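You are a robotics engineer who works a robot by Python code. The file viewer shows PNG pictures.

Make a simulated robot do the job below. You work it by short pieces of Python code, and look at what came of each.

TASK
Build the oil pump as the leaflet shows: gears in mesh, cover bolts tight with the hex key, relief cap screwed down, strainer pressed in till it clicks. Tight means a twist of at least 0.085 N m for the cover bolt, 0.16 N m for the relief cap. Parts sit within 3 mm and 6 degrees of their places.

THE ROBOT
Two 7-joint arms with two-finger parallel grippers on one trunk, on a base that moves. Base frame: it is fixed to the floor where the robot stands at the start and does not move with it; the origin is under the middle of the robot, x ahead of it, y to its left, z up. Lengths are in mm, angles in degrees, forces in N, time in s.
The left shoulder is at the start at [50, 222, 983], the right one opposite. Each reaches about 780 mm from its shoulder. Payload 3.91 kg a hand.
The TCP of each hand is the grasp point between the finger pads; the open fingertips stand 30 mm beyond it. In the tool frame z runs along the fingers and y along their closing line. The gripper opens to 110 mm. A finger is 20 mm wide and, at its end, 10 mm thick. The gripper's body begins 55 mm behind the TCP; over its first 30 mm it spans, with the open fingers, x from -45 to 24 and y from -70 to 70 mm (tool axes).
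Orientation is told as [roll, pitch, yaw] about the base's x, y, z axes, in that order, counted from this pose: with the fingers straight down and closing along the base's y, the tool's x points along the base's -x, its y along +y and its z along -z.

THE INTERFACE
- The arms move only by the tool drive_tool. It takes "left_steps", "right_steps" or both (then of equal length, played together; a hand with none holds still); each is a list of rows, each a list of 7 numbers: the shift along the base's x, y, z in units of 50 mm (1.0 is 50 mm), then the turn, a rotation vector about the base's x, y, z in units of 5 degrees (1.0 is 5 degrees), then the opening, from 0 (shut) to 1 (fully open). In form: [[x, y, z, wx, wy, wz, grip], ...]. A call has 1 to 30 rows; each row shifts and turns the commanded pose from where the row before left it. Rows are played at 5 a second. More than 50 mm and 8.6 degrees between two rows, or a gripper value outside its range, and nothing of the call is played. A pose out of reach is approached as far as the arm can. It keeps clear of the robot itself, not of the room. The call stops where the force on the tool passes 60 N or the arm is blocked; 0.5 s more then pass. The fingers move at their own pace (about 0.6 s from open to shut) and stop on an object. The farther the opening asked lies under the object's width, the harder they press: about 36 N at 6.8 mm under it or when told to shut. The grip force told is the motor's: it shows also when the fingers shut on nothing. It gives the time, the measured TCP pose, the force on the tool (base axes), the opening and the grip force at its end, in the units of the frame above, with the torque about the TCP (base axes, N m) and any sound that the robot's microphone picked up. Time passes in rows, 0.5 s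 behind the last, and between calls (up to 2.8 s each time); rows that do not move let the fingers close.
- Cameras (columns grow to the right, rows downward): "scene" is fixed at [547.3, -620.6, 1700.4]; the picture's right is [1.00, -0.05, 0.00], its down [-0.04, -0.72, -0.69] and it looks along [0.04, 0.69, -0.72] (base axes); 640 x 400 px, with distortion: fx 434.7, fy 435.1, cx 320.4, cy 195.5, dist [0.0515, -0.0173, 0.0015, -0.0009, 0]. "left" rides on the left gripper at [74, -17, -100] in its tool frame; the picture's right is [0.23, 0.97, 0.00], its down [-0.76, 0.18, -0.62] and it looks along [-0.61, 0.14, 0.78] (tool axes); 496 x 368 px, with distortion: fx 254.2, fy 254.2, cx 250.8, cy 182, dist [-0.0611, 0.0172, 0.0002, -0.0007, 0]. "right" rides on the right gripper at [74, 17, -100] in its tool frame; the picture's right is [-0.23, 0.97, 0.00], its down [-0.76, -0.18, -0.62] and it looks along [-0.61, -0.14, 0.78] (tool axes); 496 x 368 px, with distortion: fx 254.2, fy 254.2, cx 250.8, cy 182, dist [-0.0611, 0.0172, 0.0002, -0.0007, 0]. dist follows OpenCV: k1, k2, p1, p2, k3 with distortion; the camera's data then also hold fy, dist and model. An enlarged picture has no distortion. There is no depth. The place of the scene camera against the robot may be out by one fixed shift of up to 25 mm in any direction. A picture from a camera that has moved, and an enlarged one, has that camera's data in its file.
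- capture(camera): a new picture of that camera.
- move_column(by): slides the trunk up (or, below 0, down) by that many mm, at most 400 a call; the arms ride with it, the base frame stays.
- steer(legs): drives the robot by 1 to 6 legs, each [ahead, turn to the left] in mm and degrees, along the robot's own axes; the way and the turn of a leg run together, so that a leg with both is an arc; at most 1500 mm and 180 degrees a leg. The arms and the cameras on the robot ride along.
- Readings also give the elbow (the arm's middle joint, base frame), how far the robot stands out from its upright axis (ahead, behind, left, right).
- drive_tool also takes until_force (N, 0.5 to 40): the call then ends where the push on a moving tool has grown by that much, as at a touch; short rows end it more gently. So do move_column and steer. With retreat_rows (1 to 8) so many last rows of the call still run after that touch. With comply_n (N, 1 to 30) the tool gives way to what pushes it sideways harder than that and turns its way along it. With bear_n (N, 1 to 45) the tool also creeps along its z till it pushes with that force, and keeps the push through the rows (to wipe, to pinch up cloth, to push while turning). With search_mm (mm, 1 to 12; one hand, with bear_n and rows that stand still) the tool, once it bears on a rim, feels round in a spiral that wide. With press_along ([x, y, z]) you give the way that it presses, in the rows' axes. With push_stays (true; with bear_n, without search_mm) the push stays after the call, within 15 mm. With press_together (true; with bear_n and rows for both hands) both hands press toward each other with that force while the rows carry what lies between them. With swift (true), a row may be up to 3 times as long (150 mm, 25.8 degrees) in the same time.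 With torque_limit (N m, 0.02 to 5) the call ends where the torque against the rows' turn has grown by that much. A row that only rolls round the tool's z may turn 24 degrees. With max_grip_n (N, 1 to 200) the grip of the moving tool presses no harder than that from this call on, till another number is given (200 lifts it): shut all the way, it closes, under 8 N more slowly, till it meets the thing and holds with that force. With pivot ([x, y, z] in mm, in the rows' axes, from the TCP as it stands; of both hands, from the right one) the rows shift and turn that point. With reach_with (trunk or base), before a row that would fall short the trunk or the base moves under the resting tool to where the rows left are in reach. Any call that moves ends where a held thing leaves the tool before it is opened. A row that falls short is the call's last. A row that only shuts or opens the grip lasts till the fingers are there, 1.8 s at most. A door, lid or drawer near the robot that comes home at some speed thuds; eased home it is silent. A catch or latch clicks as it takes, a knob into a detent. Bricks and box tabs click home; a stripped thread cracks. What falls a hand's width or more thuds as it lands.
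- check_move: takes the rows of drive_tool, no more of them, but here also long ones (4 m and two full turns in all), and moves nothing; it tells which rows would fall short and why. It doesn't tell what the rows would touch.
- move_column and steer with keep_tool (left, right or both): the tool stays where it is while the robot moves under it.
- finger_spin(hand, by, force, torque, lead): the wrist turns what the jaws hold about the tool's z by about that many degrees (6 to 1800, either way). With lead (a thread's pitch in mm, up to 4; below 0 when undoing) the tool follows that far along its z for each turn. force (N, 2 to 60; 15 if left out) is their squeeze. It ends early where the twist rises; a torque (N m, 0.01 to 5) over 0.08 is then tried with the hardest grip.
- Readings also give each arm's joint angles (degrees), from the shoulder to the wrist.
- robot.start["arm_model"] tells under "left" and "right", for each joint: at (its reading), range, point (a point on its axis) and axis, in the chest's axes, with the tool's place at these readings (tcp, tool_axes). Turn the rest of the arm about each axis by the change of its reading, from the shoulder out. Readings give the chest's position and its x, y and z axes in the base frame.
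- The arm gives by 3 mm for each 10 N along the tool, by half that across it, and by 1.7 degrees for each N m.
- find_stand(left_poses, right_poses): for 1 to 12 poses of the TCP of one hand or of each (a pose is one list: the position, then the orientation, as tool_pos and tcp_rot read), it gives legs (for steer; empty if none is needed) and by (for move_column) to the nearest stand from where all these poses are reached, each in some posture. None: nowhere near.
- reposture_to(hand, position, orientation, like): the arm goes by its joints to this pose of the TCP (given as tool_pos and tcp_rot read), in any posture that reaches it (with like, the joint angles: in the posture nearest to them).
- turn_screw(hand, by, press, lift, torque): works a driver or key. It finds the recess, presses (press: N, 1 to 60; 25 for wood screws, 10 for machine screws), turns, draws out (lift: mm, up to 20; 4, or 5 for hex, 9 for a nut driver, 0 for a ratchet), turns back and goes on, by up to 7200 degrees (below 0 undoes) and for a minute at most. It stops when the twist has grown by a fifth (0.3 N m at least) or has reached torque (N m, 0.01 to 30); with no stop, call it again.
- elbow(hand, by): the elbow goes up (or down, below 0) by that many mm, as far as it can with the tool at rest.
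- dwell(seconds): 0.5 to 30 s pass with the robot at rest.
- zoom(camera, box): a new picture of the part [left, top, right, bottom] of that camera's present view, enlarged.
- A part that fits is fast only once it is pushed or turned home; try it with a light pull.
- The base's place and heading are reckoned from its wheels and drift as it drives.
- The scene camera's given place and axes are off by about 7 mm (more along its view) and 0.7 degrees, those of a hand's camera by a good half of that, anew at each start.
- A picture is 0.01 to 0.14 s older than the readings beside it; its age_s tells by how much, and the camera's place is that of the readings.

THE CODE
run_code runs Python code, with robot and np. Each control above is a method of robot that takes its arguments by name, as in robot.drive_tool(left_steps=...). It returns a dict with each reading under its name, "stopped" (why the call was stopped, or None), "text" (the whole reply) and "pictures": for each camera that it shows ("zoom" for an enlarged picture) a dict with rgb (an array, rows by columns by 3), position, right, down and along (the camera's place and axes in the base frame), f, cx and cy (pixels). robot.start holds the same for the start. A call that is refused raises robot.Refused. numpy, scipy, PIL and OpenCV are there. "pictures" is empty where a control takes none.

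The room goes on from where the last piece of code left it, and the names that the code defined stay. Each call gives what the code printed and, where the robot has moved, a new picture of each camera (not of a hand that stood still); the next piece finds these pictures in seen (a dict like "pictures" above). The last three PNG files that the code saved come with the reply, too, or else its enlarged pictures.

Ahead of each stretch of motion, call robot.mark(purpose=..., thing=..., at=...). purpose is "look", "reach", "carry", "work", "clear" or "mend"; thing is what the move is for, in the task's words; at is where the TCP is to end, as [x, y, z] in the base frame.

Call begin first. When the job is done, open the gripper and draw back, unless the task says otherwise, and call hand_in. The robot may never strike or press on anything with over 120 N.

Request:
begin()

```text
The code runs in /workdir/runs/start0.
time: 0.0
left_tool_pos: [390.5, 102.6, 1172.4]
left_tcp_rot: [0.0, 0.0, 0.1]
left_wrist_force: [0.2, -0.2, 0.6]
left_torque: [-0.01, -0.01, -0.02]
left_finger_gap: 110.1
left_grasp_force: 0.1
left_joint angles: [147.4, 15.5, -108.3, 61.6, -40.0, 115.2, -131.5]
left_elbow: [213.6, 285.3, 1224.7]
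right_tool_pos: [306.8, -149.6, 1187.8]
right_tcp_rot: [0.0, 0.0, 0.0]
right_wrist_force: [0.0, -0.2, 0.2]
right_torque: [0.01, -0.01, -0.03]
right_finger_gap: 110.0
right_grasp_force: 0.0
right_joint angles: [161.9, 27.6, -113.9, 79.5, -30.7, 115.2, -128.1]
right_elbow: [141.9, -345.2, 1238.0]
trunk travel left (down, up): [-225.0, 257.0]
robot x, y, heading: [-0.7, -0.7, 0.1]
stands out: [439.0, 293.0, 356.0, 417.0]
chest position: [-0.6, 0.3, 983.9]
chest axes: [[1.0, 0.0, 0.0], [0.0, 1.0, 0.0], [0.0, 0.0, 1.0]]
at 0 s; pictures: scene, right, left
```

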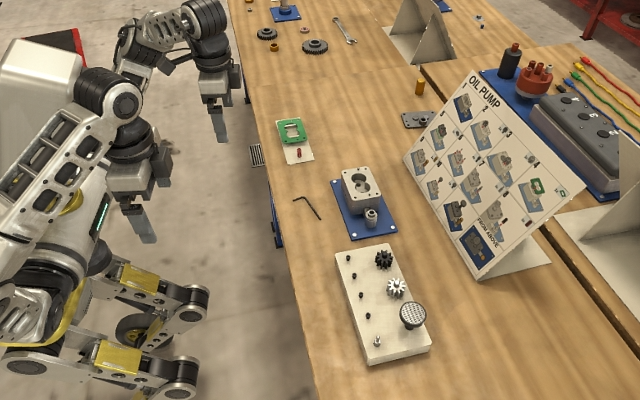

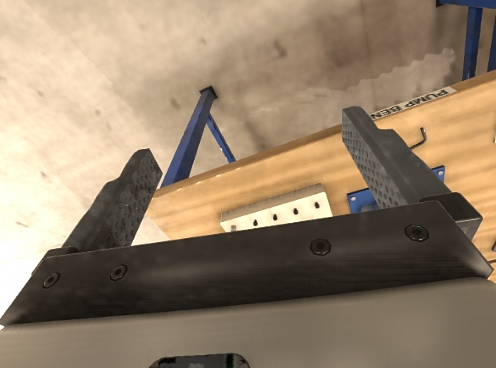

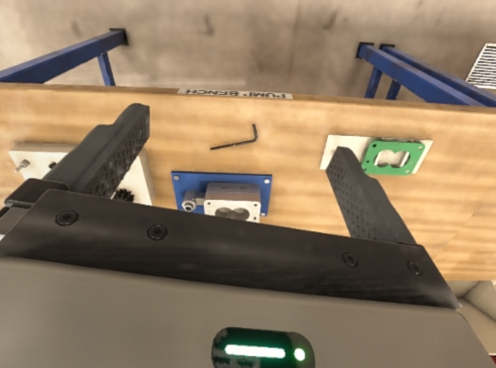

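```python
from PIL import Image
import cv2
def Z(cam, box, name=None):
    r = robot.zoom(camera=cam, box=box)
    p = r['pictures']['zoom']
    if name: Image.fromarray(p['rgb']).save(name)
    return p
p=Z('scene',[395,60,595,290],'leaf.png')
print(p['rgb'].shape, {k:v for k,v in p.items() if k!='rgb'})
p=Z('scene',[320,235,440,370],'tray.png')
p=Z('scene',[265,105,405,245],'body.png')
print(robot.start.keys())
print(robot.start['arm_model'])
```

```text
(397, 640, 3) {'position': array([ 547.3, -620.6, 1700.4]), 'right': array([ 0.9986, -0.0528,  0.    ]), 'down': array([-0.038 , -0.7189, -0.694 ]), 'along': array([ 0.0366,  0.6931, -0.7199]), 'f': 754.1, 'cx': 72.9, 'cy': 233.7, 'age_s': 0.024}
dict_keys(['stopped', 'text', 'time', 'left_tool_pos', 'left_tcp_rot', 'left_wrist_force', 'left_torque', 'left_finger_gap', 'left_grasp_force', 'left_joint angles', 'left_elbow', 'right_tool_pos', 'right_tcp_rot', 'right_wrist_force', 'right_torque', 'right_finger_gap', 'right_grasp_force', 'right_joint angles', 'right_elbow', 'trunk travel left (down, up)', 'robot x, y, heading', 'stands out', 'chest position', 'chest axes', 'pictures', 'arm_model'])
{'left': {'at': [147.42, 15.55, -108.3, 61.63, -40.04, 115.16, -131.46], 'range': [[-66.0, 170.0], [-23.0, 147.0], [-147.0, 147.0], [2.0, 144.0], [-164.0, 164.0], [-115.0, 115.0], [-172.0, 172.0]], 'point': [[50.0, 157.8, 0.0], [50.0, 222.2, 0.0], [96.3, 246.2, 72.5], [212.4, 283.7, 242.5], [273.0, 234.7, 295.6], [390.5, 102.0, 378.9], [390.5, 102.0, 323.9]], 'axis': [[0.0, -1.0, 0.0], [-0.8426, 0.0, 0.5385], [-0.5188, -0.268, -0.8118], [0.7547, 0.3025, -0.5822], [-0.5999, 0.6775, -0.4256], [0.7487, 0.6629, -0.0002], [-0.0002, 0.0005, 1.0]], 'slides': [False, False, False, False, False, False, False], 'tcp': [390.6, 101.9, 188.9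], 'tool_axes': [[-1.0, -0.001, -0.0002], [-0.001, 1.0, -0.0005], [0.0002, -0.0005, -1.0]]}, 'right': {'at': [161.93, 27.6, -113.9, 79.55, -30.71, 115.16, -128.05], 'range': [[-66.0, 170.0], [-23.0, 147.0], [-147.0, 147.0], [2.0, 144.0], [-164.0, 164.0], [-115.0, 115.0], [-172.0, 172.0]], 'point': [[50.0, -157.8, 0.0], [50.0, -222.2, 0.0], [74.5, -263.6, 75.2], [142.1, -343.9, 256.3], [197.1, -290.3, 311.0], [306.3, -150.7, 394.3], [306.3, -150.7, 339.3]], 'axis': [[0.0, -1.0, 0.0], [0.9507, 0.0, -0.3102], [0.2749, -0.4633, 0.8425], [-0.811, 0.359, 0.462], [0.5578, 0.7127, 0.4253], [-0.7875, 0.6164, -0.0001], [0.0002, 0.0, -1.0]], 'slides': [False, False, False, False, False, False, False], 'tcp': [306.4, -150.7, 204.3], 'tool_axes': [[-1.0, 0.0, -0.0002], [0.0, 1.0, 0.0], [0.0002, 0.0, -1.0]]}}
at 0 s; pictures: leaf.png, tray.png, body.png
```

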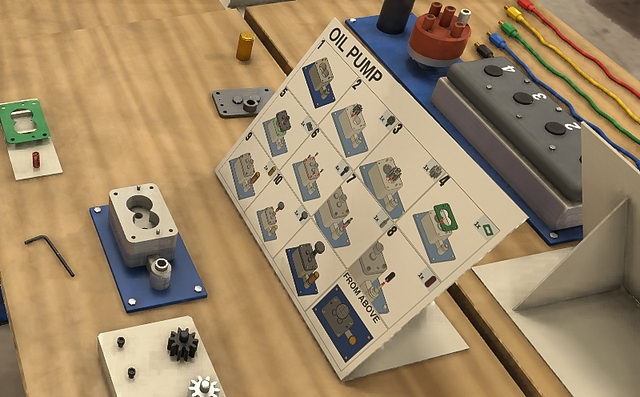

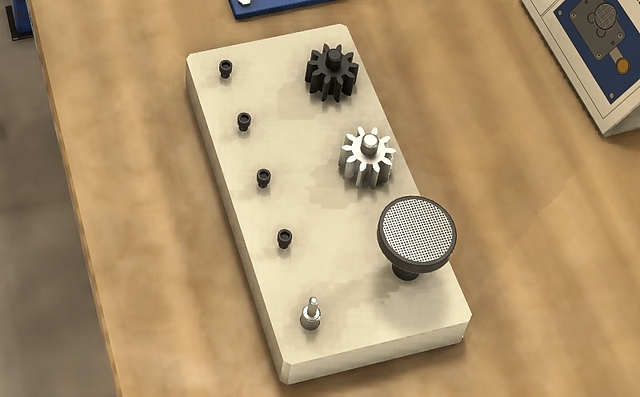

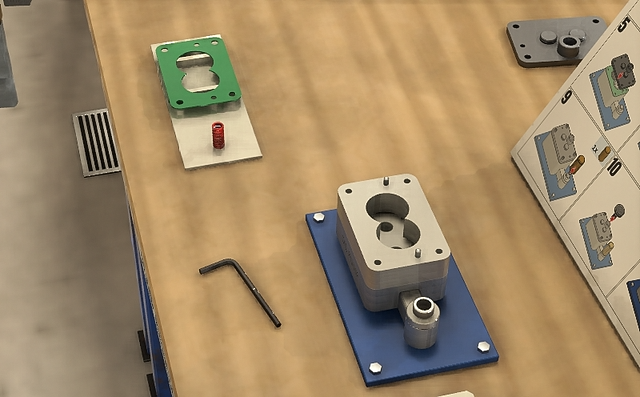

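```python
def proj(p,P):
    P=np.atleast_2d(np.asarray(P,float))-p['position']
    z=P@p['along']; x=P@p['right']/z; y=P@p['down']/z
    if 'dist' in p and p['dist'] is not None:
        k1,k2,p1,p2,k3=p['dist']; r2=x*x+y*y; s=1+k1*r2+k2*r2**2+k3*r2**3
        x,y=x*s+2*p1*x*y+p2*(r2+2*x*x), y*s+p1*(r2+2*y*y)+2*p2*x*y
    return np.stack([x*p['f']+p['cx'], y*p.get('fy',p['f'])+p['cy']],1)
def ray(p,uv):
    u,v=uv
    x=(u-p['cx'])/p['f']; y=(v-p['cy'])/p.get('fy',p['f'])
    if 'dist' in p and p['dist'] is not None:
        q=cv2.undistortPoints(np.array([[[x,y]]],float),np.eye(3),np.array(p['dist'],float))[0,0]; x,y=q
    d=p['right']*x+p['down']*y+p['along']
    return d/np.linalg.norm(d)
def onz(p,uv,z):
    d=ray(p,uv); return p['position']+d*(z-p['position'][2])/d[2]
def tri(obs):
    A=np.zeros((3,3));b=np.zeros(3)
    for p,uv in obs:
        d=ray(p,uv); M=np.eye(3)-np.outer(d,d); A+=M; b+=M@p['position']
    X=np.linalg.solve(A,b)
    return X,[np.round(np.linalg.norm(np.cross(X-p['position'],ray(p,uv))),1) for p,uv in obs]
S0=robot.start['pictures']
print({k:v for k,v in S0['scene'].items() if k!='rgb'})
print({k:v for k,v in S0['left'].items() if k!='rgb'})
# rectify leaflet
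leafp=Z('scene',[395,60,595,290])
cor=np.array([[335,17],[528,219],[342,380],[216,172]],float)
rays=np.array([(c-[leafp['cx'],leafp['cy']])/leafp['f'] for c in cor])
W,H=1600,1200
Hm=cv2.getPerspectiveTransform(np.float32([[0,0],[W,0],[W,H],[0,H]]),np.float32(rays))
out=np.zeros((H,W,3),np.float32); wt=np.zeros((H,W),np.float32)
for x0 in (395,490):
  for y0 in range(60,280,55):
    q=Z('scene',[x0,y0,x0+106,y0+66])
    K=np.array([[q['f'],0,q['cx']],[0,q['f'],q['cy']],[0,0,1]])
    im=cv2.warpPerspective(q['rgb'].astype(np.float32),K@Hm,(W,H),flags=cv2.INTER_CUBIC|cv2.WARP_INVERSE_MAP)
    m=np.zeros(q['rgb'].shape[:2],np.float32); m[3:-3,3:-3]=1
    m=cv2.warpPerspective(m,K@Hm,(W,H),flags=cv2.INTER_LINEAR|cv2.WARP_INVERSE_MAP)
    out+=im*m[...,None]; wt+=m
out=np.clip(out/np.maximum(wt,1e-3)[...,None],0,255).astype(np.uint8)
Image.fromarray(out).save('leafrect.png')
```

```text
{'position': array([ 547.3, -620.6, 1700.4]), 'right': array([ 0.9986, -0.0528,  0.    ]), 'down': array([-0.038 , -0.7189, -0.694 ]), 'along': array([ 0.0366,  0.6931, -0.7199]), 'f': 434.7, 'cx': 320.4, 'cy': 195.5, 'fy': 435.1, 'dist': array([ 0.0515, -0.0173,  0.0015, -0.0009,  0.    ]), 'model': 'radial', 'age_s': 0.024}
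{'position': array([ 317.8,   83.5, 1273.4]), 'right': array([-2.277e-01,  9.737e-01, -7.000e-04]), 'down': array([0.7615, 0.1786, 0.6231]), 'along': array([ 0.6069,  0.1414, -0.7821]), 'f': 254.2, 'cx': 250.8, 'cy': 182.0, 'fy': 254.2, 'dist': array([-0.0611,  0.0172,  0.0002, -0.0007,  0.    ]), 'model': 'radial', 'age_s': 0.023}
at 0 s; pictures: leafrect.png
```

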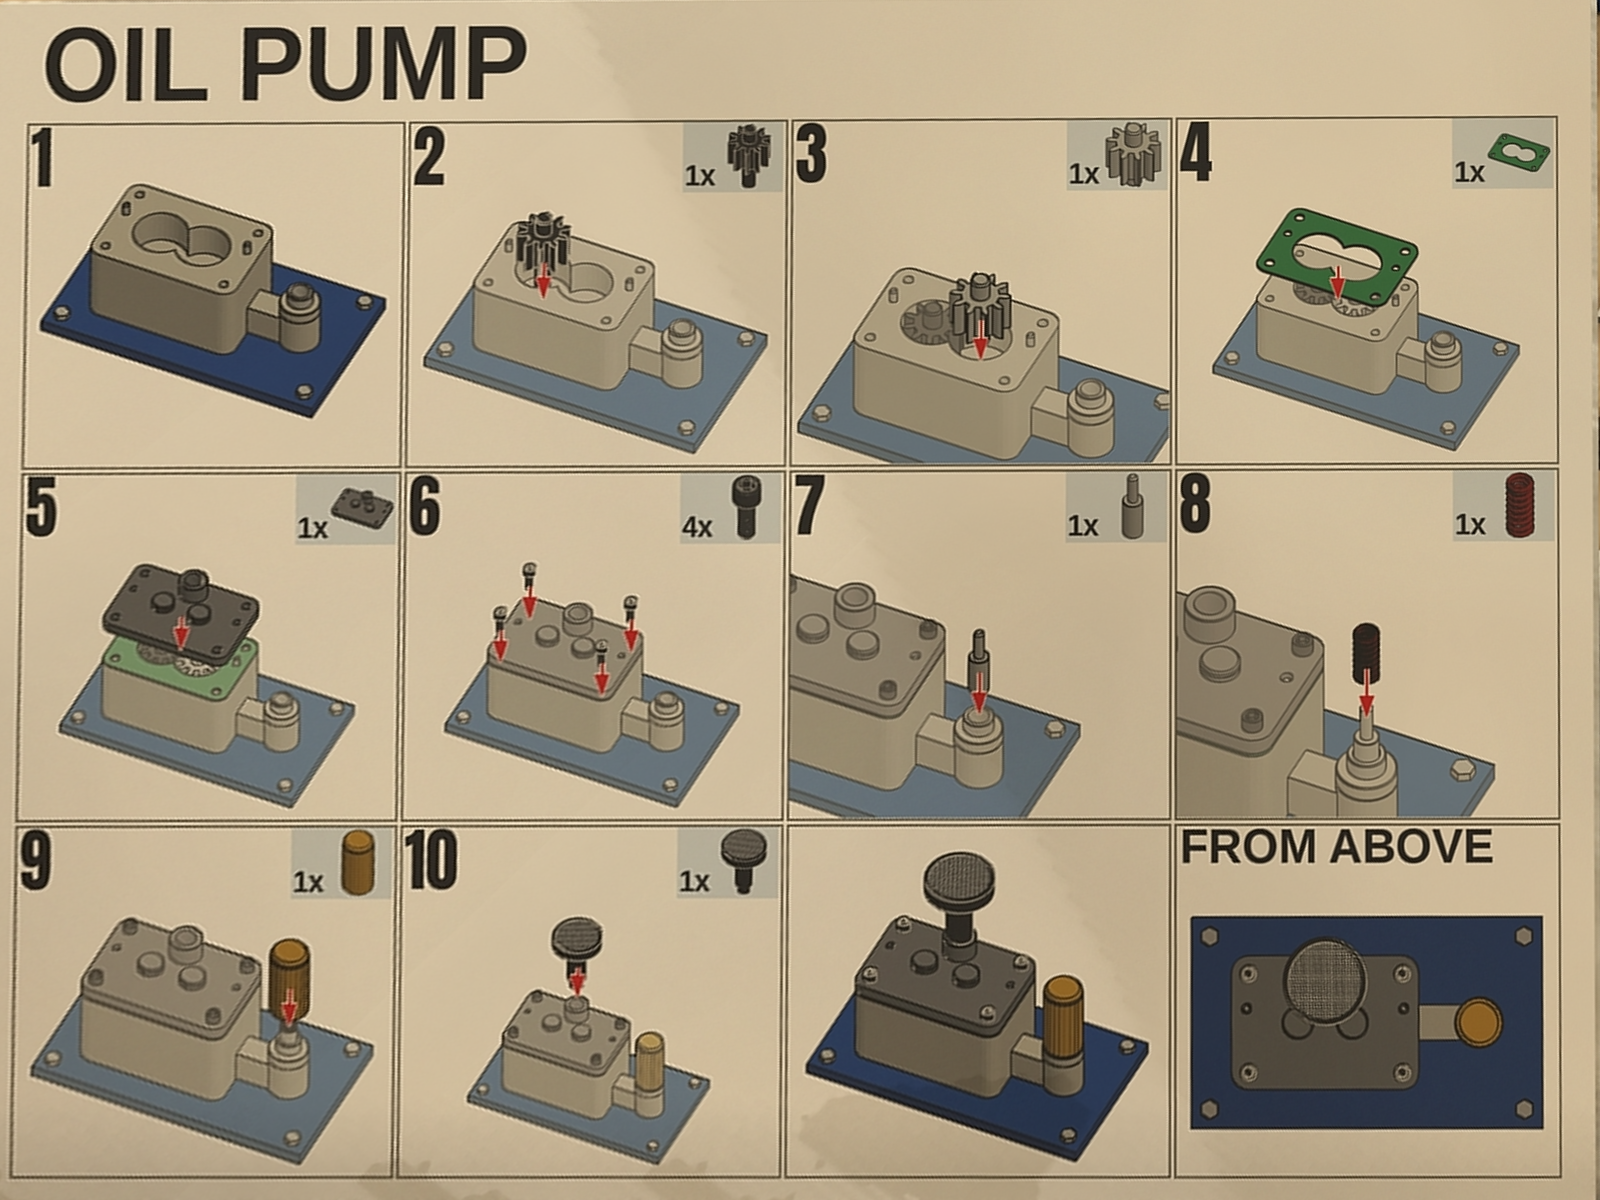

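```python
zb=Z('scene',[310,160,416,245],'a.png')
zg=Z('scene',[245,105,351,171],'b.png')
zc=Z('scene',[370,70,476,136],'c.png')
for q in (zb,zg,zc): print(q['rgb'].shape,q['f'],q['cx'],q['cy'])
```

```text
(397, 640, 3) 2033.4 120.9 165.8
(397, 640, 3) 2618.7 454.5 543.9
(397, 640, 3) 2622.0 -295.8 753.6
at 0 s; pictures: a.png, b.png, c.png
```

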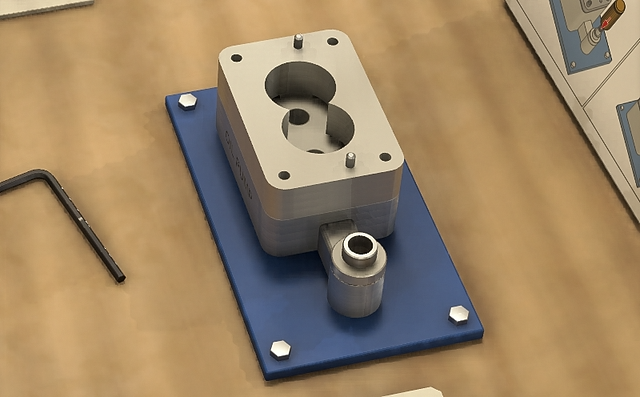

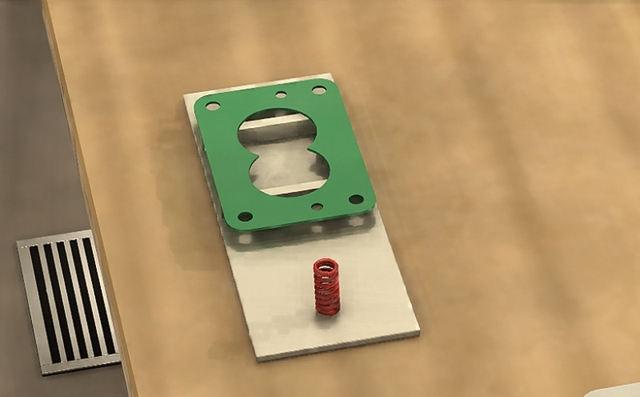

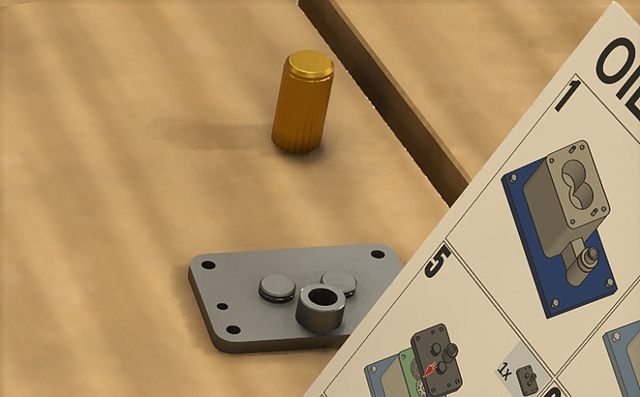

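```python
lb=Z('left',[160,110,290,230],'a.png')
lg=Z('left',[315,110,445,200],'b.png')
lt=Z('left',[0,120,160,220],'c.png')
for q in (lb,lg,lt): print(q['rgb'].shape,q['f'],q['cx'],q['cy'])
```

```text
(369, 496, 3) 773.0 327.5 221.6
(369, 496, 3) 919.8 -233.6 285.9
(369, 496, 3) 736.4 760.7 221.0
at 0 s; pictures: a.png, b.png, c.png
```

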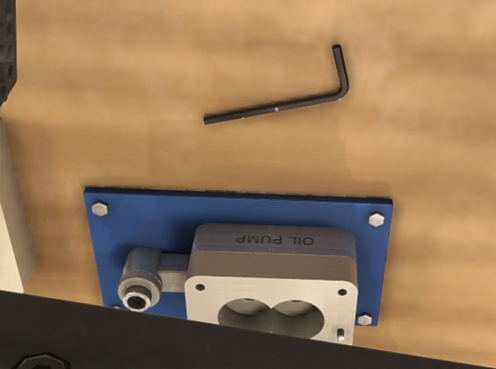

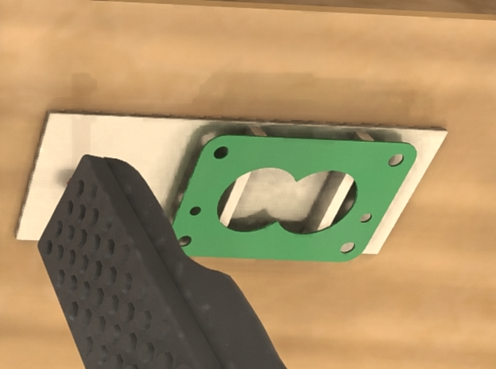

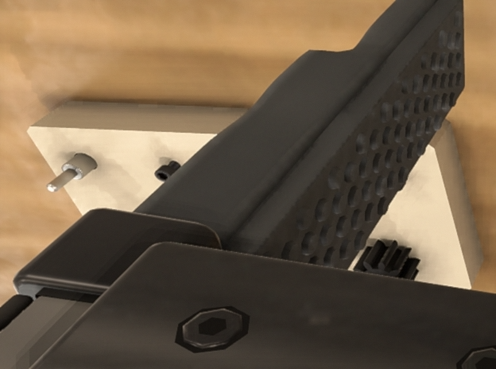

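```python
np.set_printoptions(precision=1,suppress=True,linewidth=150)
pairs={
'plate bolt -x-y':[(zb,(280.5,349)),(lb,(99,210))],
'plate bolt -x+y':[(zb,(187.5,101)),(lb,(376.5,219))],
'hole -x-y':[(zb,(284.5,175)),(lb,(200.5,287))],
'hole -x+y':[(zb,(236,58)),(lb,(342,292))],
'relief top':[(zb,(360,245)),(lb,(136,301))],
'dowel +y':[(zb,(298.5,37)),(lb,(341,338))],
'key tip':[(zb,(122,279)),(lb,(205,121))],
'gasket h -x-y':[(zg,(245.5,216.5)),(lg,(221,153))],
'gasket h -x+y':[(zg,(212.5,106)),(lg,(396,160))],
'gasket h +x+y':[(zg,(319.5,90)),(lg,(347.5,247))],
'gasket h +x-y':[(zg,(356,199.5)),(lg,(184,241))],
'sheet':[(zg,(257,358)),(lg,(49,113))],
}
for k,o in pairs.items(): print(k,*tri(o))
t1=Z('scene',[325,238,431,304],'a.png')
t2=Z('scene',[335,295,441,371],'b.png')
rt=Z('right',[210,170,340,240],'c.png')
for q in (t1,t2,rt): print(q['rgb'].shape,q['f'],q['cx'],q['cy'])
```

```text
plate bolt -x-y [653.6  15.9 888.9] [np.float64(12.1), np.float64(12.1)]
plate bolt -x+y [619.7 191.5 891.7] [np.float64(13.9), np.float64(13.9)]
hole -x-y [661.1  88.9 936.7] [np.float64(13.5), np.float64(13.5)]
hole -x+y [644.3 174.4 938.5] [np.float64(14.2), np.float64(14.2)]
relief top [695.6  50.1 924. ] [np.float64(13.8), np.float64(13.8)]
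dowel +y [679.3 182.7 943.6] [np.float64(14.6), np.float64(14.6)]
key tip [575.9  72.7 883.2] [np.float64(11.8), np.float64(11.8)]
gasket h -x-y [491.4 347.7 906.9] [np.float64(14.2), np.float64(14.2)]
gasket h -x+y [475.7 431.1 907.8] [np.float64(15.3), np.float64(15.3)]
gasket h +x+y [529.3 447.7 901.4] [np.float64(16.3), np.float64(16.3)]
gasket h +x-y [544.5 361.4 902. ] [np.float64(15.2), np.float64(15.2)]
sheet [495.6 264.7 894.2] [np.float64(12.9), np.float64(12.9)]
(397, 640, 3) 2625.2 -26.8 -255.2
(397, 640, 3) 2301.8 -36.0 -522.8
(369, 496, 3) 961.1 154.8 96.4
at 0 s; pictures: a.png, b.png, c.png
```

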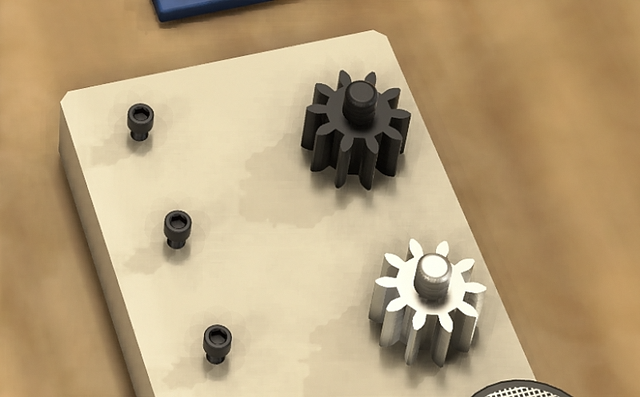

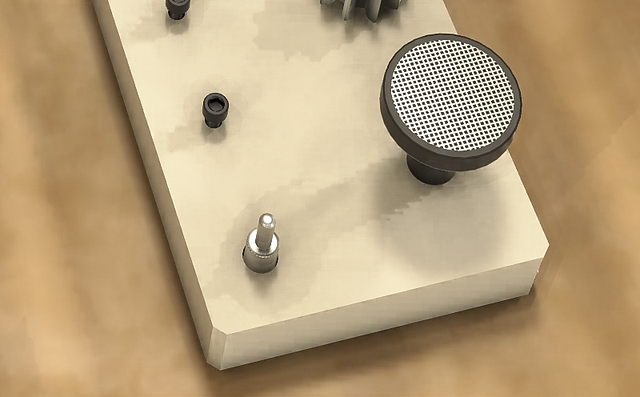

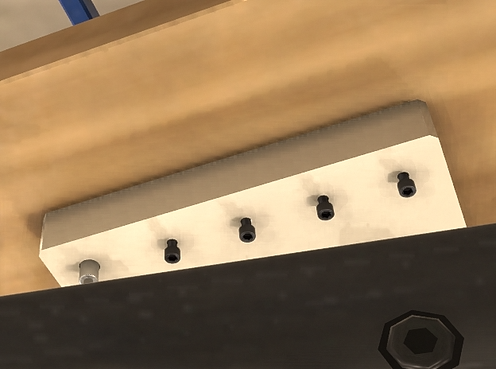

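```python
f1=Z('scene',[165,90,271,156],'a.png')
f2=Z('scene',[90,185,196,251],'b.png')
for nm,q,t in (('left',f1,robot.start['left_tool_pos']),('right',f2,robot.start['right_tool_pos'])):
    t=np.array(t)
    print(nm,[proj(q,t+[dx,dy,-30])[0] for dy in (-65,-55,55,65) for dx in(-10,10)])
Image.fromarray(np.hstack([cv2.resize(S0['left']['rgb'],None,fx=2,fy=2,interpolation=cv2.INTER_CUBIC),cv2.resize(S0['right']['rgb'],None,fx=2,fy=2,interpolation=cv2.INTER_CUBIC)])).save('c.png')
for h in('left','right'):
    t=np.array(robot.start[h+'_tool_pos']); print(h,[2*proj(S0[h],t+[dx,dy,-30])[0] for dy in (-65,-55,55,65) for dx in(-10,10)])
```

```text
left [array([313.9, 388.8]), array([375.9, 386.7]), array([317.3, 368.8]), array([378.7, 366.7]), array([351.3, 168.7]), array([407.7, 166.9]), array([354.1, 152.1]), array([410.1, 150.3])]
right [array([303.6, 437.3]), array([383.9, 433.9]), array([312.7, 405.2]), array([392.2, 401.9]), array([401.4,  91.7]), array([472.6,  89. ]), array([408.5,  66.3]), array([479.1,  63.7])]
left [array([281.7, 206.9]), array([283.6, 271.8]), array([319.3, 214.6]), array([318.2, 278.4]), array([694.7, 295.2]), array([666.9, 347.2]), array([724.5, 301.9]), array([694.9, 352.9])]
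right [array([289.4, 300.2]), array([318.6, 351.9]), array([319.7, 293.5]), array([347.1, 346.3]), array([700.7, 213. ]), array([700.4, 277.4]), array([738.7, 205.3]), array([735.3, 270.8])]
at 0 s; pictures: a.png, b.png, c.png
```

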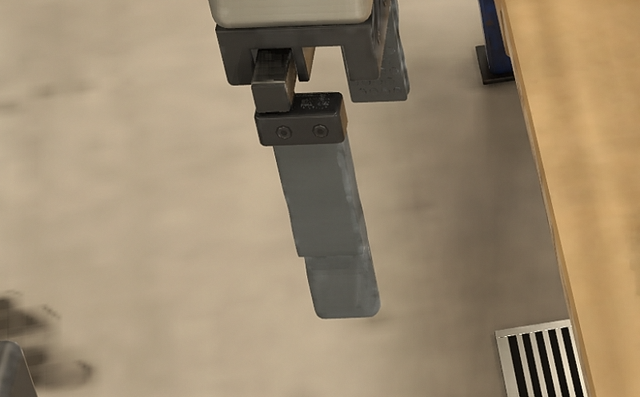

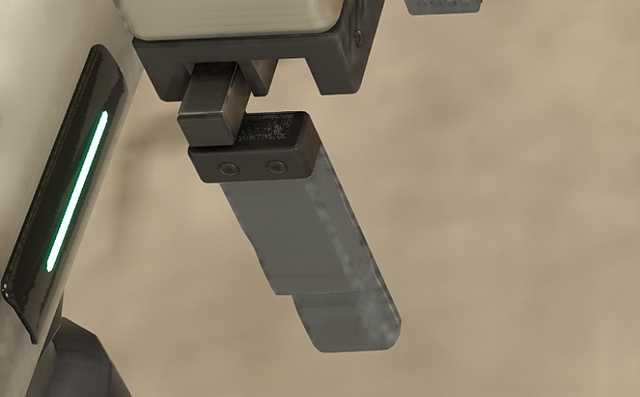

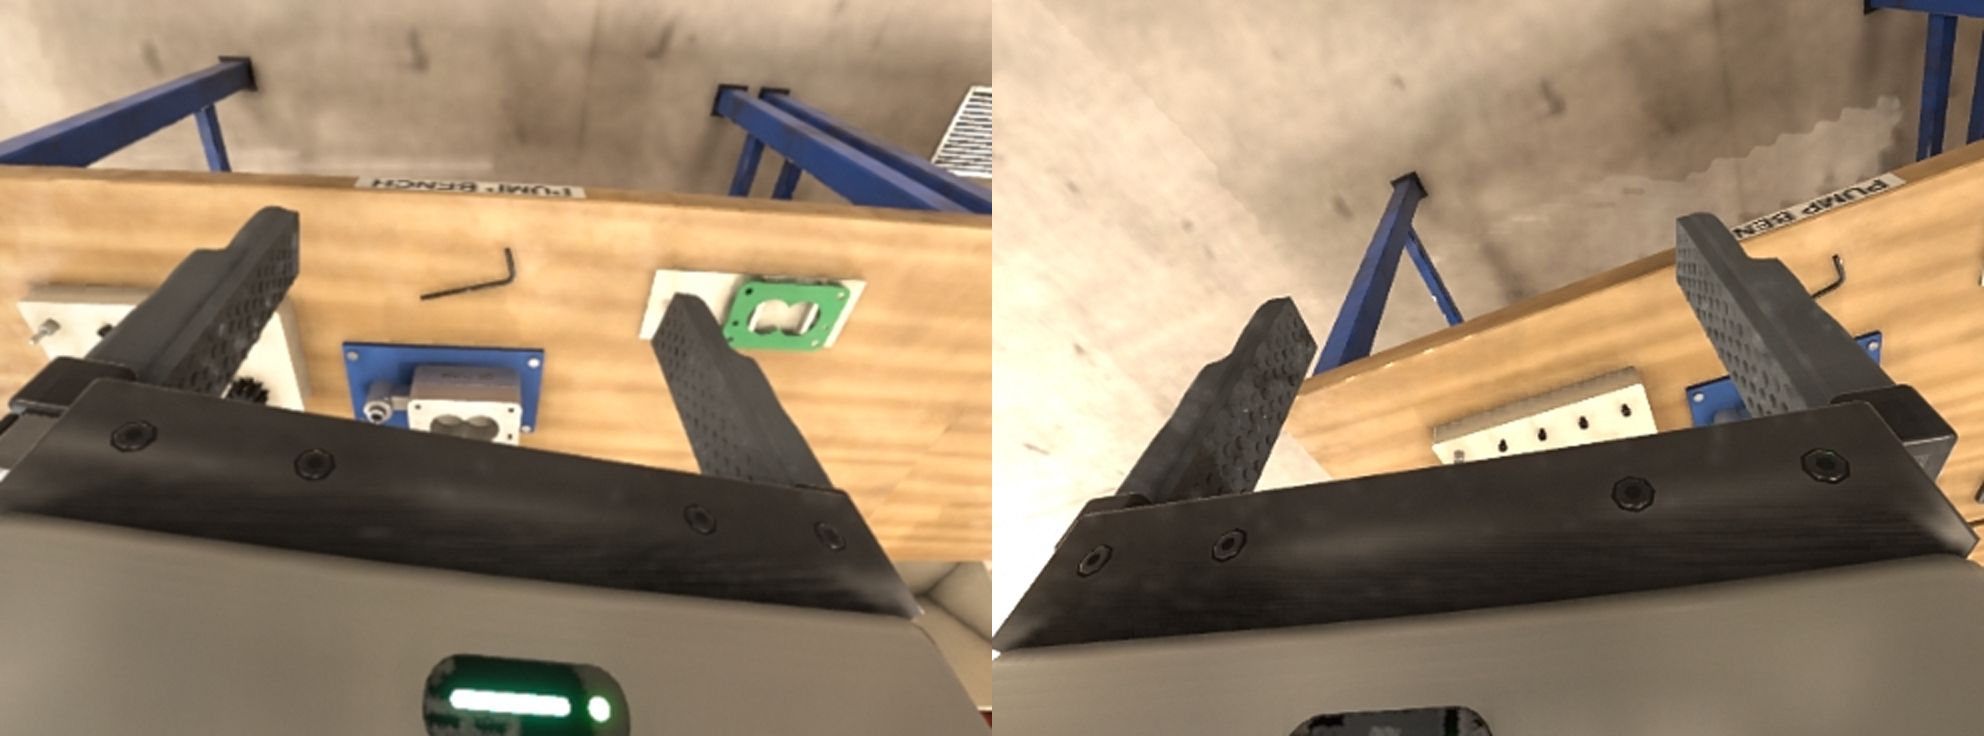

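```python
from scipy.spatial.transform import Rotation as Rot
from scipy.optimize import least_squares
CAL={'scene':np.zeros(6),'left':np.zeros(6),'right':np.zeros(6)}
def cor_(p,cam,c=None):
    c=CAL[cam] if c is None else c
    R=np.stack([p['right'],p['down'],p['along']],1)
    U,_,Vt=np.linalg.svd(R); R=U@Vt
    q=dict(p); q['position']=p['position']+R@c[:3]
    R2=R@Rot.from_rotvec(np.radians(c[3:])).as_matrix()
    q['right'],q['down'],q['along']=R2.T
    return q
for q in (zb,zg,zc,t1,t2,f1,f2,leafp,S0['scene']): q['cam']='scene'
for q in (lb,lg,lt,S0['left']): q['cam']='left'
for q in (rt,S0['right']): q['cam']='right'
def Z(cam, box, name=None):
    r = robot.zoom(camera=cam, box=box)
    p = r['pictures']['zoom']; p['cam']=cam
    if name: Image.fromarray(p['rgb']).save(name)
    return p
C=lambda p: cor_(p,p['cam'])
L0=np.array(robot.start['left_tool_pos']);R0=np.array(robot.start['right_tool_pos'])
known=[(f1,(348,317),L0+[0,-65,-30]),(f1,(380,100.5),L0+[0,55,-30]),(f2,(357,351),R0+[0,-65,-30]),(f2,(444,13.5),R0+[0,55,-30])]
pairs['bolt1']=[(t1,(140.5,113)),(rt,(407.5,192))]
pairs['bolt2']=[(t1,(177.5,220)),(rt,(326,214))]
pairs['bolt3']=[(t1,(217.5,335)),(rt,(247.5,236))]
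pairs['bolt4']=[(t2,(215.5,103)),(rt,(172.5,257))]
pairs['plunger top']=[(t2,(267,219)),(lt,(52,187))]
pairs['plate bolt -x-y'].append((S0['right'],((1698-992)/2-.25,397/2-.25)))
def BA(pairs,known,cams=('scene','left','right'),ksig=1.5):
    names=list(pairs); X0=np.array([tri([(C(p),uv) for p,uv in pairs[n]])[0] for n in names])
    def res(x):
        cal={c:x[6*i:6*i+6] for i,c in enumerate(cams)}; X=x[6*len(cams):].reshape(-1,3); r=[]
        for n,P in zip(names,X):
            for p,uv in pairs[n]:
                q=cor_(p,p['cam'],cal[p['cam']]); d=np.linalg.norm(P-q['position'])
                r+=list((proj(q,P)[0]-uv)*d/p['f']/0.6)
        for p,uv,P in known:
            q=cor_(p,p['cam'],cal[p['cam']]); d=np.linalg.norm(P-q['position'])
            r+=list((proj(q,P)[0]-uv)*d/p['f']/ksig)
        for c in cams:
            r+=list(cal[c]/(np.array([15,15,15,.5,.5,.5]) if c=='scene' else np.array([2.5,2.5,2.5,.3,.3,.3])))
        return np.array(r)
    s=least_squares(res,np.r_[np.concatenate([CAL[c] for c in cams]),X0.ravel()])
    for i,c in enumerate(cams): CAL[c]=s.x[6*i:6*i+6]
    print('cost',s.cost,{c:np.round(CAL[c],2).tolist() for c in cams})
    return dict(zip(names,s.x[6*len(cams):].reshape(-1,3)))
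PTS=BA(pairs,known)
for k,v in PTS.items(): print(k,v,tri([(C(p),uv) for p,uv in pairs[k]])[1])
```

```text
cost 5.55919429808817 {'scene': [-2.12, 13.79, -3.28, -0.77, 0.06, 0.43], 'left': [0.31, 1.6, -1.48, -0.15, 0.17, 0.1], 'right': [1.83, 0.17, -0.04, -0.06, 0.31, -0.13]}
plate bolt -x-y [661.2   8.3 866.6] [np.float64(0.4), np.float64(0.5), np.float64(0.1)]
plate bolt -x+y [627.9 191.8 865.4] [np.float64(0.0), np.float64(0.0)]
hole -x-y [668.9  83.8 915.9] [np.float64(0.1), np.float64(0.1)]
hole -x+y [652.2 172.8 916.4] [np.float64(0.0), np.float64(0.0)]
relief top [703.7  43.4 903.8] [np.float64(0.3), np.float64(0.3)]
dowel +y [687.4 180.6 922.8] [np.float64(0.1), np.float64(0.1)]
key tip [582.8  68.1 856.9] [np.float64(0.1), np.float64(0.1)]
gasket h -x-y [497.5 363.3 870.8] [np.float64(0.0), np.float64(0.0)]
gasket h -x+y [481.  452.6 870.7] [np.float64(0.0), np.float64(0.0)]
gasket h +x+y [535.8 463.2 869.8] [np.float64(0.2), np.float64(0.2)]
gasket h +x-y [551.8 372.9 870.7] [np.float64(0.0), np.float64(0.0)]
sheet [501.7 274.8 858.5] [np.float64(0.0), np.float64(0.0)]
bolt1 [635.2 -77.8 900.7] [np.float64(0.3), np.float64(0.3)]
bolt2 [ 643.5 -124.2  900. ] [np.float64(0.0), np.float64(0.0)]
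bolt3 [ 651.9 -170.9  899.7] [np.float64(0.1), np.float64(0.1)]
bolt4 [ 660.3 -217.5  899.4] [np.float64(0.2), np.float64(0.2)]
plunger top [ 670.2 -271.6  915. ] [np.float64(0.1), np.float64(0.1)]
at 0 s; pictures: none, as the robot has not moved
```

```python
ZT=855
def O(p,uv,z): return onz(C(p),uv,z)
print('body holes',[O(zb,uv,916) for uv in [(284.5,175),(236,58),(332,41.5),(385.5,157)]])
print('dowels',[O(zb,uv,916) for uv in [(298.5,46),(350.5,165)]])
print('plate corners',[O(zb,uv,862) for uv in [(165,95),(265,375),(484,332)]])
print('key',[O(lb,uv,857) for uv in [(205,121),(345,94),(336,46)]])
print('cover holes',[O(zc,uv,863) for uv in [(208.5,265),(233.5,329.5),(378,254),(222,306.5)]],'boss',O(zc,(322,296),877))
print('cap',O(zc,(297,141),855),O(zc,(310,64),905))
print('spring',O(zg,(328,309),858),O(zg,(326,266),888))
print('tray top',[O(t1,uv,885) for uv in [(63,95),(382,32)]],[O(t2,uv,885) for uv in [(220,332),(549,250)]])
print('gears',O(t1,(359,91),925),O(t1,(434,265),925),'strainer',O(t2,(453,95),945))
print('leaflet',[O(leafp,uv,855) for uv in [(342,380),(216,172),(469,349)]])
print('edge',[O(S0['scene'],uv,855) for uv in [(317,399),(262,140),(228,0)]])
Z('scene',[0,200,320,400],'a.png');Z('scene',[220,0,500,175],'b.png');Z('scene',[380,60,640,400],'c.png')
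```

```text
body holes [array([668.9,  83.8, 916. ]), array([652.2, 173.1, 916. ]), array([706.8, 182.9, 916. ]), array([723.3,  93.3, 916. ])]
dowels [array([687.8, 180.5, 916. ]), array([704.2,  88.7, 916. ])]
plate corners [array([615.7, 200.9, 862. ]), array([651.7,  -4.7, 862. ]), array([768.3,  16. , 862. ])]
key [array([582.8,  68.1, 857. ]), array([544.3, 149.1, 857. ]), array([514.5, 136.2, 857. ])]
cover holes [array([872.1, 480.2, 863. ]), array([874.4, 425.1, 863. ]), array([963. , 483.9, 863. ]), array([872.2, 444.5, 863. ])] boss [919.2 431.7 877. ]
cap [946.6 602.  855. ] [945.5 601.  905. ]
spring [535.8 307.5 858. ] [536. 304. 888.]
tray top [array([608.7, -57.2, 885. ]), array([732.9, -35.5, 885. ])] [array([ 652.2, -298.7,  885. ]), array([ 776.3, -275.7,  885. ])]
gears [711.  -90.5 925. ] [ 724.9 -163.3  925. ] strainer [ 738.4 -243.3  945. ]
leaflet [array([ 917.7, -126.8,  855. ]), array([830.9, 277.3, 855. ]), array([1100.3,  -90.2,  855. ])]
edge [array([ 551.2, -354. ,  855. ]), array([425.7, 391.9, 855. ]), array([ 243.5, 1384.6,  855. ])]
at 0 s; pictures: a.png, b.png, c.png
```

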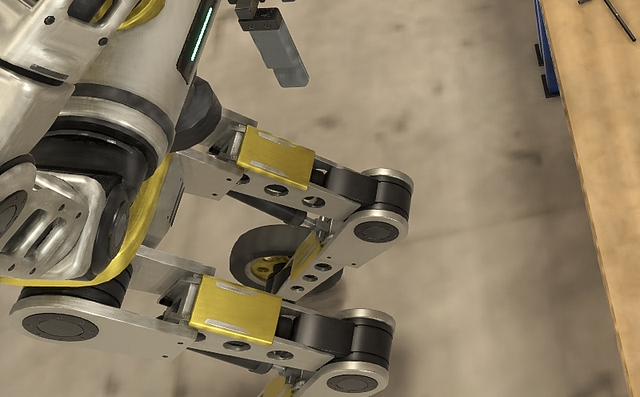

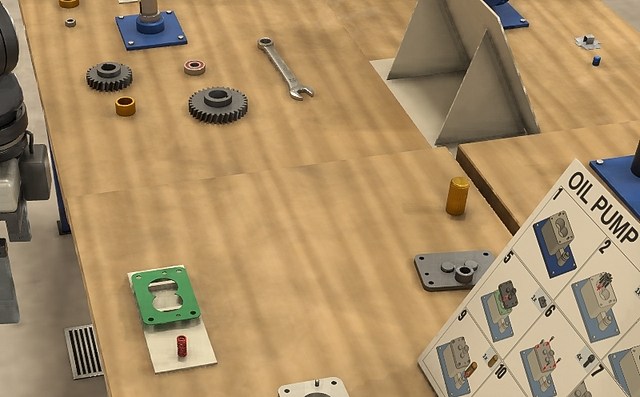

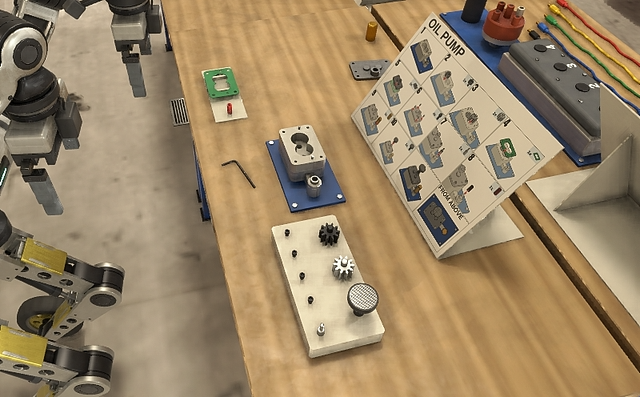

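```python
AM=robot.start['arm_model']
R_DOWN=np.diag([-1.,1,-1])
def rpy2R(rpy): return Rot.from_euler('xyz',rpy,degrees=True).as_matrix()@R_DOWN
def R2rpy(R): return Rot.from_matrix(R@R_DOWN.T).as_euler('xyz',degrees=True)
def FK(h,q,full=False):
    m=AM[h]; R=np.eye(3); t=np.zeros(3); pts=[]
    for i in range(7):
        a=np.array(m['axis'][i]); a/=np.linalg.norm(a); p=np.array(m['point'][i])
        pts.append(R@p+t)
        Ri=Rot.from_rotvec(a*np.radians(q[i]-m['at'][i])).as_matrix()
        t=R@(p-Ri@p)+t; R=R@Ri
    P=R@np.array(m['tcp'])+t; RR=R@np.array(m['tool_axes']).T
    return (P,RR,pts) if full else (P,RR)
def IK(h,P,R,q0,chest=(0,0,984),head=0,w=0.02):
    Rc=Rot.from_euler('z',head,degrees=True).as_matrix()
    Pc=Rc.T@(np.array(P)-chest); Rr=Rc.T@R
    rg=np.array(AM[h]['range']); mid=rg.mean(1); half=(rg[:,1]-rg[:,0])/2
    def f(q):
        p,r=FK(h,q); return np.r_[p-Pc,Rot.from_matrix(r@Rr.T).as_rotvec()*200,w*30*((q-mid)/half)**3]
    s=least_squares(f,np.clip(q0,rg[:,0]+.5,rg[:,1]-.5),bounds=(rg[:,0],rg[:,1]),max_nfev=60)
    return s.x,np.linalg.norm(s.fun[:6])
def ony(p,uv,y):
    p=C(p);d=ray(p,uv); return p['position']+d*(y-p['position'][1])/d[1]
print('led',ony(S0['scene'],(103,212),0),'knees',ony(S0['scene'],(210,300),150),ony(S0['scene'],(198,372),-150),'hip',ony(S0['scene'],(85,262),0))
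pump=[688,133,960]
for name,L,Rr in [
 ('main',[[516,413,900,0,0,100],[536,306,910,0,0,10],pump+[0,0,100],[560,110,885,0,0,-65]],[[711,-90,945,0,0,10],[738,-243,960,0,0,10],[670,-272,930,0,0,10],pump+[0,0,10]]),
 ('cover',[[918,454,887,0,0,2]],None),('cap',[[946,602,915,0,0,10]],None),
 ('both',[[918,454,887,0,0,2],[946,602,915,0,0,10],pump+[0,0,100]],None)]:
    kw=dict(left_poses=L); 
    if Rr: kw['right_poses']=Rr
    try: print(name,robot.find_stand(**kw)['text'])
    except Exception as e: print(name,e)
```

```text
led [122.4   0.  998.8] knees [208.2 150.  364.3] [ 239.  -150.   509.8] hip [ 20.3   0.  826.7]
main legs: [[0.0, 14.0], [309.2, 0.0], [0.0, 1.0]]
by: 0.0
cover legs: [[0.0, 53.1], [375.0, 0.0], [0.0, -113.1]]
by: 100.0
cap legs: [[0.0, 53.1], [375.0, 0.0], [0.0, -113.1]]
by: 100.0
both legs: [[0.0, 53.1], [375.0, 0.0], [0.0, -113.1]]
by: 100.0
at 0 s; pictures: scene
```

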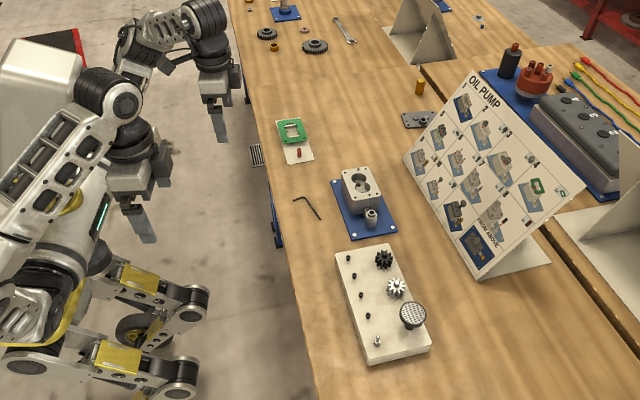

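```python
TH=10.4
def uv2xy(u,v): 
    c,s=np.cos(np.radians(TH)),np.sin(np.radians(TH)); return np.array([c*u-s*v,s*u+c*v])
def xy2uv(p):
    c,s=np.cos(np.radians(TH)),np.sin(np.radians(TH)); return np.array([c*p[0]+s*p[1],-s*p[0]+c*p[1]])
print('legs',[xy2uv(O(S0['left'],uv,0)) for uv in [(118,36),(365,50),(387,52)]],xy2uv(O(S0['right'],(208,93),0)))
Q0={h:np.array(AM[h]['at']) for h in AM}
QN={'left':np.array([80,40,-70,80,0,80,-90.]),'right':np.array([80,40,-70,80,0,80,-90.])}
def ev(u0,v0,head,zc_,items):
    ch=np.r_[uv2xy(u0,v0),zc_]; print('stand',ch,head)
    for h,n,P,rpy in items:
        q,e=IK(h,P,rpy2R(rpy),QN[h],ch,head); print('  ',h,n,np.round(q),round(e,1))
items=[('right','gear',[711,-90,945],[0,0,10]),('right','strainer',[738,-243,960],[0,0,10]),('right','plunger',[670,-272,930],[0,0,10]),
('right','pump',[688,133,960],[0,0,10]),('right','pump55',[688,133,960],[0,0,55]),('right','key113',[575,85,885],[0,0,113]),('right','key-66',[575,85,885],[0,0,-66]),
('left','gasket-80',[516,413,900],[0,0,-80]),('left','gasket100',[516,413,900],[0,0,100]),('left','pump-80',[688,133,960],[0,0,-80]),('left','pump100',[688,133,960],[0,0,100]),('left','pump10',[688,133,1020],[0,0,10]),('left','spring',[536,306,910],[0,0,10])]
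ev(270,80,10,1200,items)
items2=[('left','cover2',[918,454,887],[0,0,2]),('left','cover-178',[918,454,887],[0,0,-178]),('left','cap',[946,602,915],[0,0,10]),('left','pump100',[688,133,960],[0,0,100]),('left','pump-80',[688,133,960],[0,0,-80]),('left','relief',[704,43,980],[0,0,-40])]
ev(290,150,-45,1180,items2)
```

```text
legs [array([ 536.1, -558.5]), array([540.7, 569.1]), array([541.7, 676.1])] [ 534.4 -547. ]
stand [ 251.1  127.4 1200. ] 10
   right gear [  83.   64.  -94.  108.  -96.   81. -135.] 0.0
   right strainer [  78.   77.  -85.   93.  -93.   83. -164.] 0.0
   right plunger [  24.   90.  -39.  105.  -94.   75. -165.] 0.0
   right pump [  92.   26. -102.   98.  -90.   79. -108.] 0.0
   right pump55 [  92.   26. -102.   98.  -90.   79. -153.] 0.0
   right key113 [ 116.    8. -147.  125. -100.   33. -172.] 10.5
   right key-66 [  78.   35. -104.  123. -110.   78.  -13.] 0.0
   left gasket-80 [ 113.   45. -147.  135. -116.   55. -172.] 35.6
   left gasket100 [  68.   66.  -91.  130. -111.   80.  -24.] 0.0
   left pump-80 [  99.    0. -110.   90.  -90.   69. -172.] 47.1
   left pump100 [  91.   -0. -100.   77.  -87.   80.  -13.] 0.0
   left pump10 [  99.    0. -100.   78.  -79.   82. -104.] 0.0
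   left spring [  82.   42. -104.  127. -107.   79.  -92.] 0.0
stand [ 258.2  199.9 1180. ] -45
   left cover2 [  33.   95.  -61.   72.  -77.   66. -157.] 0.0
   left cover-178 [ 18.  96. -48.  72. -74.  64.  22.] 0.0
   left cap [ 127.   98. -135.   46.  -90.   78. -172.] 17.9
   left pump100 [ 88.  67. -94. 125. -94.  86.  23.] 0.0
   left pump-80 [  89.   67.  -96.  125.  -94.   85. -157.] 0.0
   left relief [  96.   50. -100.  108.  -88.   84. -117.] 0.0
at 0 s; pictures: none, as the robot has not moved
```

```python
zl=Z('scene',[0,230,272,400],'a.png')
def onx(p,uv,x):
    p=C(p);d=ray(p,uv); return p['position']+d*(x-p['position'][0])/d[0]
print(zl['f'],zl['cx'],zl['cy'])
for y in (-150,-180,-210): print(y,'R hip disc',ony(S0['scene'],(25,359),y),'R knee disc',ony(S0['scene'],(176,390),y))
for y in (90,120,150): print(y,'L knee inner disc',ony(S0['scene'],(188,313),y),'wheel',ony(S0['scene'],(133,333),y))
for hd in (10,-10,-20,-30):
  for P,rpy in (([918,454,887],[0,0,2]),([946,602,915],[0,0,20])):
    print(hd,robot.find_stand(left_poses=[P+rpy,[516,413,900,0,0,100]],right_poses=[[738,-243,960,0,0,-30]])['text'].split('\n')[:2])
  break
```

```text
1024.6 744.7 -78.7
-150 R hip disc [-132.5 -150.   661. ] R knee disc [ 154.4 -150.   396. ]
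-180 R hip disc [ -90.5 -180.   725.1] R knee disc [ 178.7 -180.   476.7]
-210 R hip disc [ -48.4 -210.   789.3] R knee disc [ 202.9 -210.   557.3]
90 L knee inner disc [150.4  90.  394. ] wheel [-56.8  90.  283.8]
120 L knee inner disc [134.  120.  340.1] wheel [-81.8 120.  225.3]
150 L knee inner disc [117.6 150.  286.2] wheel [-106.7  150.   166.8]
10 ['legs: None', 'by: None']
10 ['legs: None', 'by: None']
at 0 s; pictures: scene, a.png
```

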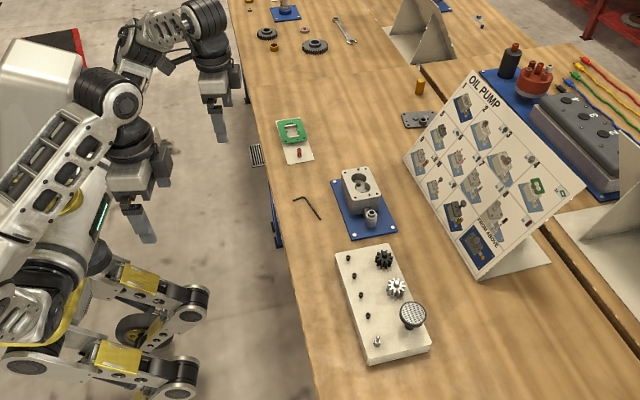

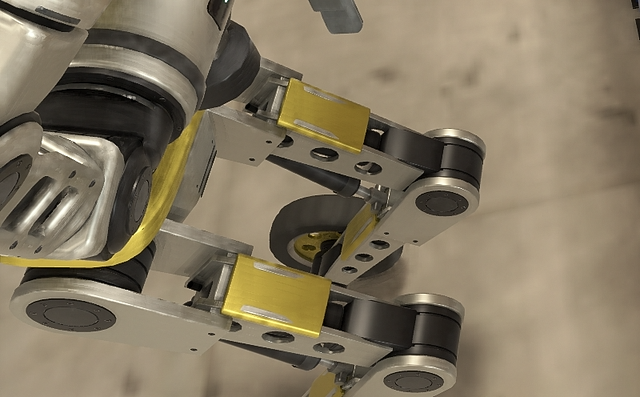

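```python
ST=dict(robot.start); EPOCH=0
def upd(r,show=True):
    for k,v in r.items():
        if k not in('pictures',): ST[k]=v
    for c,p in r.get('pictures',{}).items(): p['cam']=c; p['ep']=EPOCH
    if show: print(r['text'])
    return r
def arc_end(legs,x=0,y=0,h=0):
    for d,t in legs:
        a=np.radians(t); H=np.radians(h)
        if abs(a)<1e-9: x+=d*np.cos(H); y+=d*np.sin(H)
        else: x+=d/a*(np.sin(H+a)-np.sin(H)); y+=-d/a*(np.cos(H+a)-np.cos(H))
        h+=t
    return np.array([x,y,h])
tgt=np.r_[uv2xy(305,170),5]
s=least_squares(lambda v: arc_end([[v[0],v[1]],[v[0],v[2]]],-0.7,-0.7,0.1)-tgt,[190,75,-70])
legs=[[float(s.x[0]),float(s.x[1])],[float(s.x[0]),float(s.x[2])]]; print(tgt,legs)
robot.mark(purpose='reach',thing='dark gear',at=[306.8,-149.6,1187.8])
r=upd(robot.move_column(by=190,keep_tool='both'))
```

```text
[269.3 222.3   5. ] [[187.9215736130658, 76.43783979278948], [187.9215736130658, -71.53783979278947]]
time: 3.4
left_tool_pos: [389.4, 101.9, 1170.9]
left_tcp_rot: [0.0, 0.0, 0.0]
left_wrist_force: [0.0, -0.6, 0.3]
left_torque: [-0.06, 0.0, 0.02]
left_finger_gap: 110.1
left_grasp_force: 0.0
left_joint angles: [138.5, 27.9, -115.1, 100.0, -48.7, 85.5, -119.3]
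left_elbow: [237.2, 347.2, 1373.0]
right_tool_pos: [305.6, -150.7, 1186.6]
right_tcp_rot: [0.0, 0.0, 0.0]
right_wrist_force: [0.2, 0.9, -0.3]
right_torque: [-0.04, -0.02, -0.01]
right_finger_gap: 110.0
right_grasp_force: 0.0
right_joint angles: [155.3, 39.7, -121.5, 118.2, -41.5, 85.1, -117.9]
right_elbow: [159.8, -398.0, 1386.1]
trunk travel left (down, up): [-415.0, 67.0]
robot x, y, heading: [-0.7, -0.7, 0.1]
stands out: [437.0, 293.0, 414.0, 469.0]
chest position: [-0.6, 0.1, 1173.9]
chest axes: [[1.0, 0.0, 0.0001], [0.0, 1.0, 0.0], [-0.0001, 0.0, 1.0]]
at 3 s; pictures: scene
```

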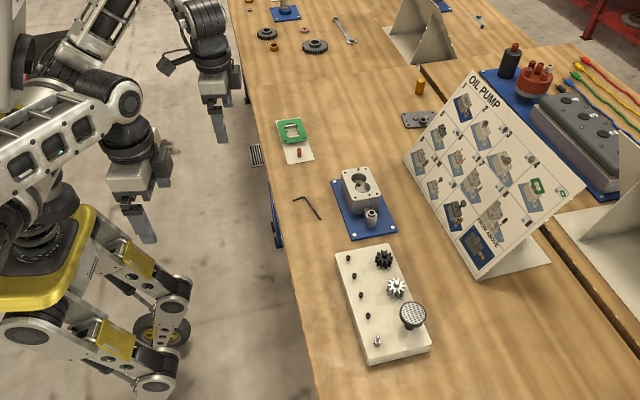

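```python
zl=Z('scene',[0,180,272,400],'a.png')
sc=r['pictures']['scene']
for z in (800,850,900,950): print(z,[O(sc,uv,z) for uv in [(88,208),(96,220),(62,296),(45,308),(0,312),(30,245)]])
```

```text
Traceback (most recent call last):
  File "code13", line 2, in <module>
    sc=r['pictures']['scene']
       ~~~~~~~~~~~~~^^^^^^^^^
KeyError: 'scene'
at 3 s; pictures: a.png
```

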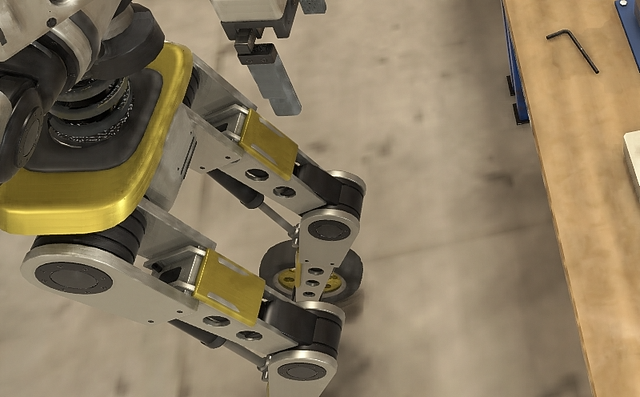

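```python
for z in (700,750,800,850,900): print(z,[O(zl,uv,z) for uv in [(190,50),(135,205),(110,225),(0,225),(90,125)]])
for z in (60,100): print('wheel',O(zl,(305,278),z))
```

```text
700 [array([-89.4, 291. , 700. ]), array([-81.6,  -4.8, 700. ]), array([-105.7,  -35. ,  700. ]), array([-259.5,  -25.6,  700. ]), array([-198.7,  142.8,  700. ])]
750 [array([-57.5, 244.5, 750. ]), array([-50.1, -36.4, 750. ]), array([-73. , -65.1, 750. ]), array([-219. ,  -56.1,  750. ]), array([-161.3,  103.8,  750. ])]
800 [array([-25.6, 198. , 800. ]), array([-18.5, -68. , 800. ]), array([-40.3, -95.2, 800. ]), array([-178.6,  -86.7,  800. ]), array([-123.9,   64.7,  800. ])]
850 [array([  6.3, 151.5, 850. ]), array([ 13. , -99.6, 850. ]), array([  -7.5, -125.3,  850. ]), array([-138.1, -117.2,  850. ]), array([-86.5,  25.7, 850. ])]
900 [array([ 38.2, 105. , 900. ]), array([  44.5, -131.2,  900. ]), array([  25.2, -155.4,  900. ]), array([ -97.6, -147.8,  900. ]), array([-49.1, -13.3, 900. ])]
wheel [-52.6 192.2  60. ]
wheel [-38. 172. 100.]
at 3 s; pictures: none, as the robot has not moved
```

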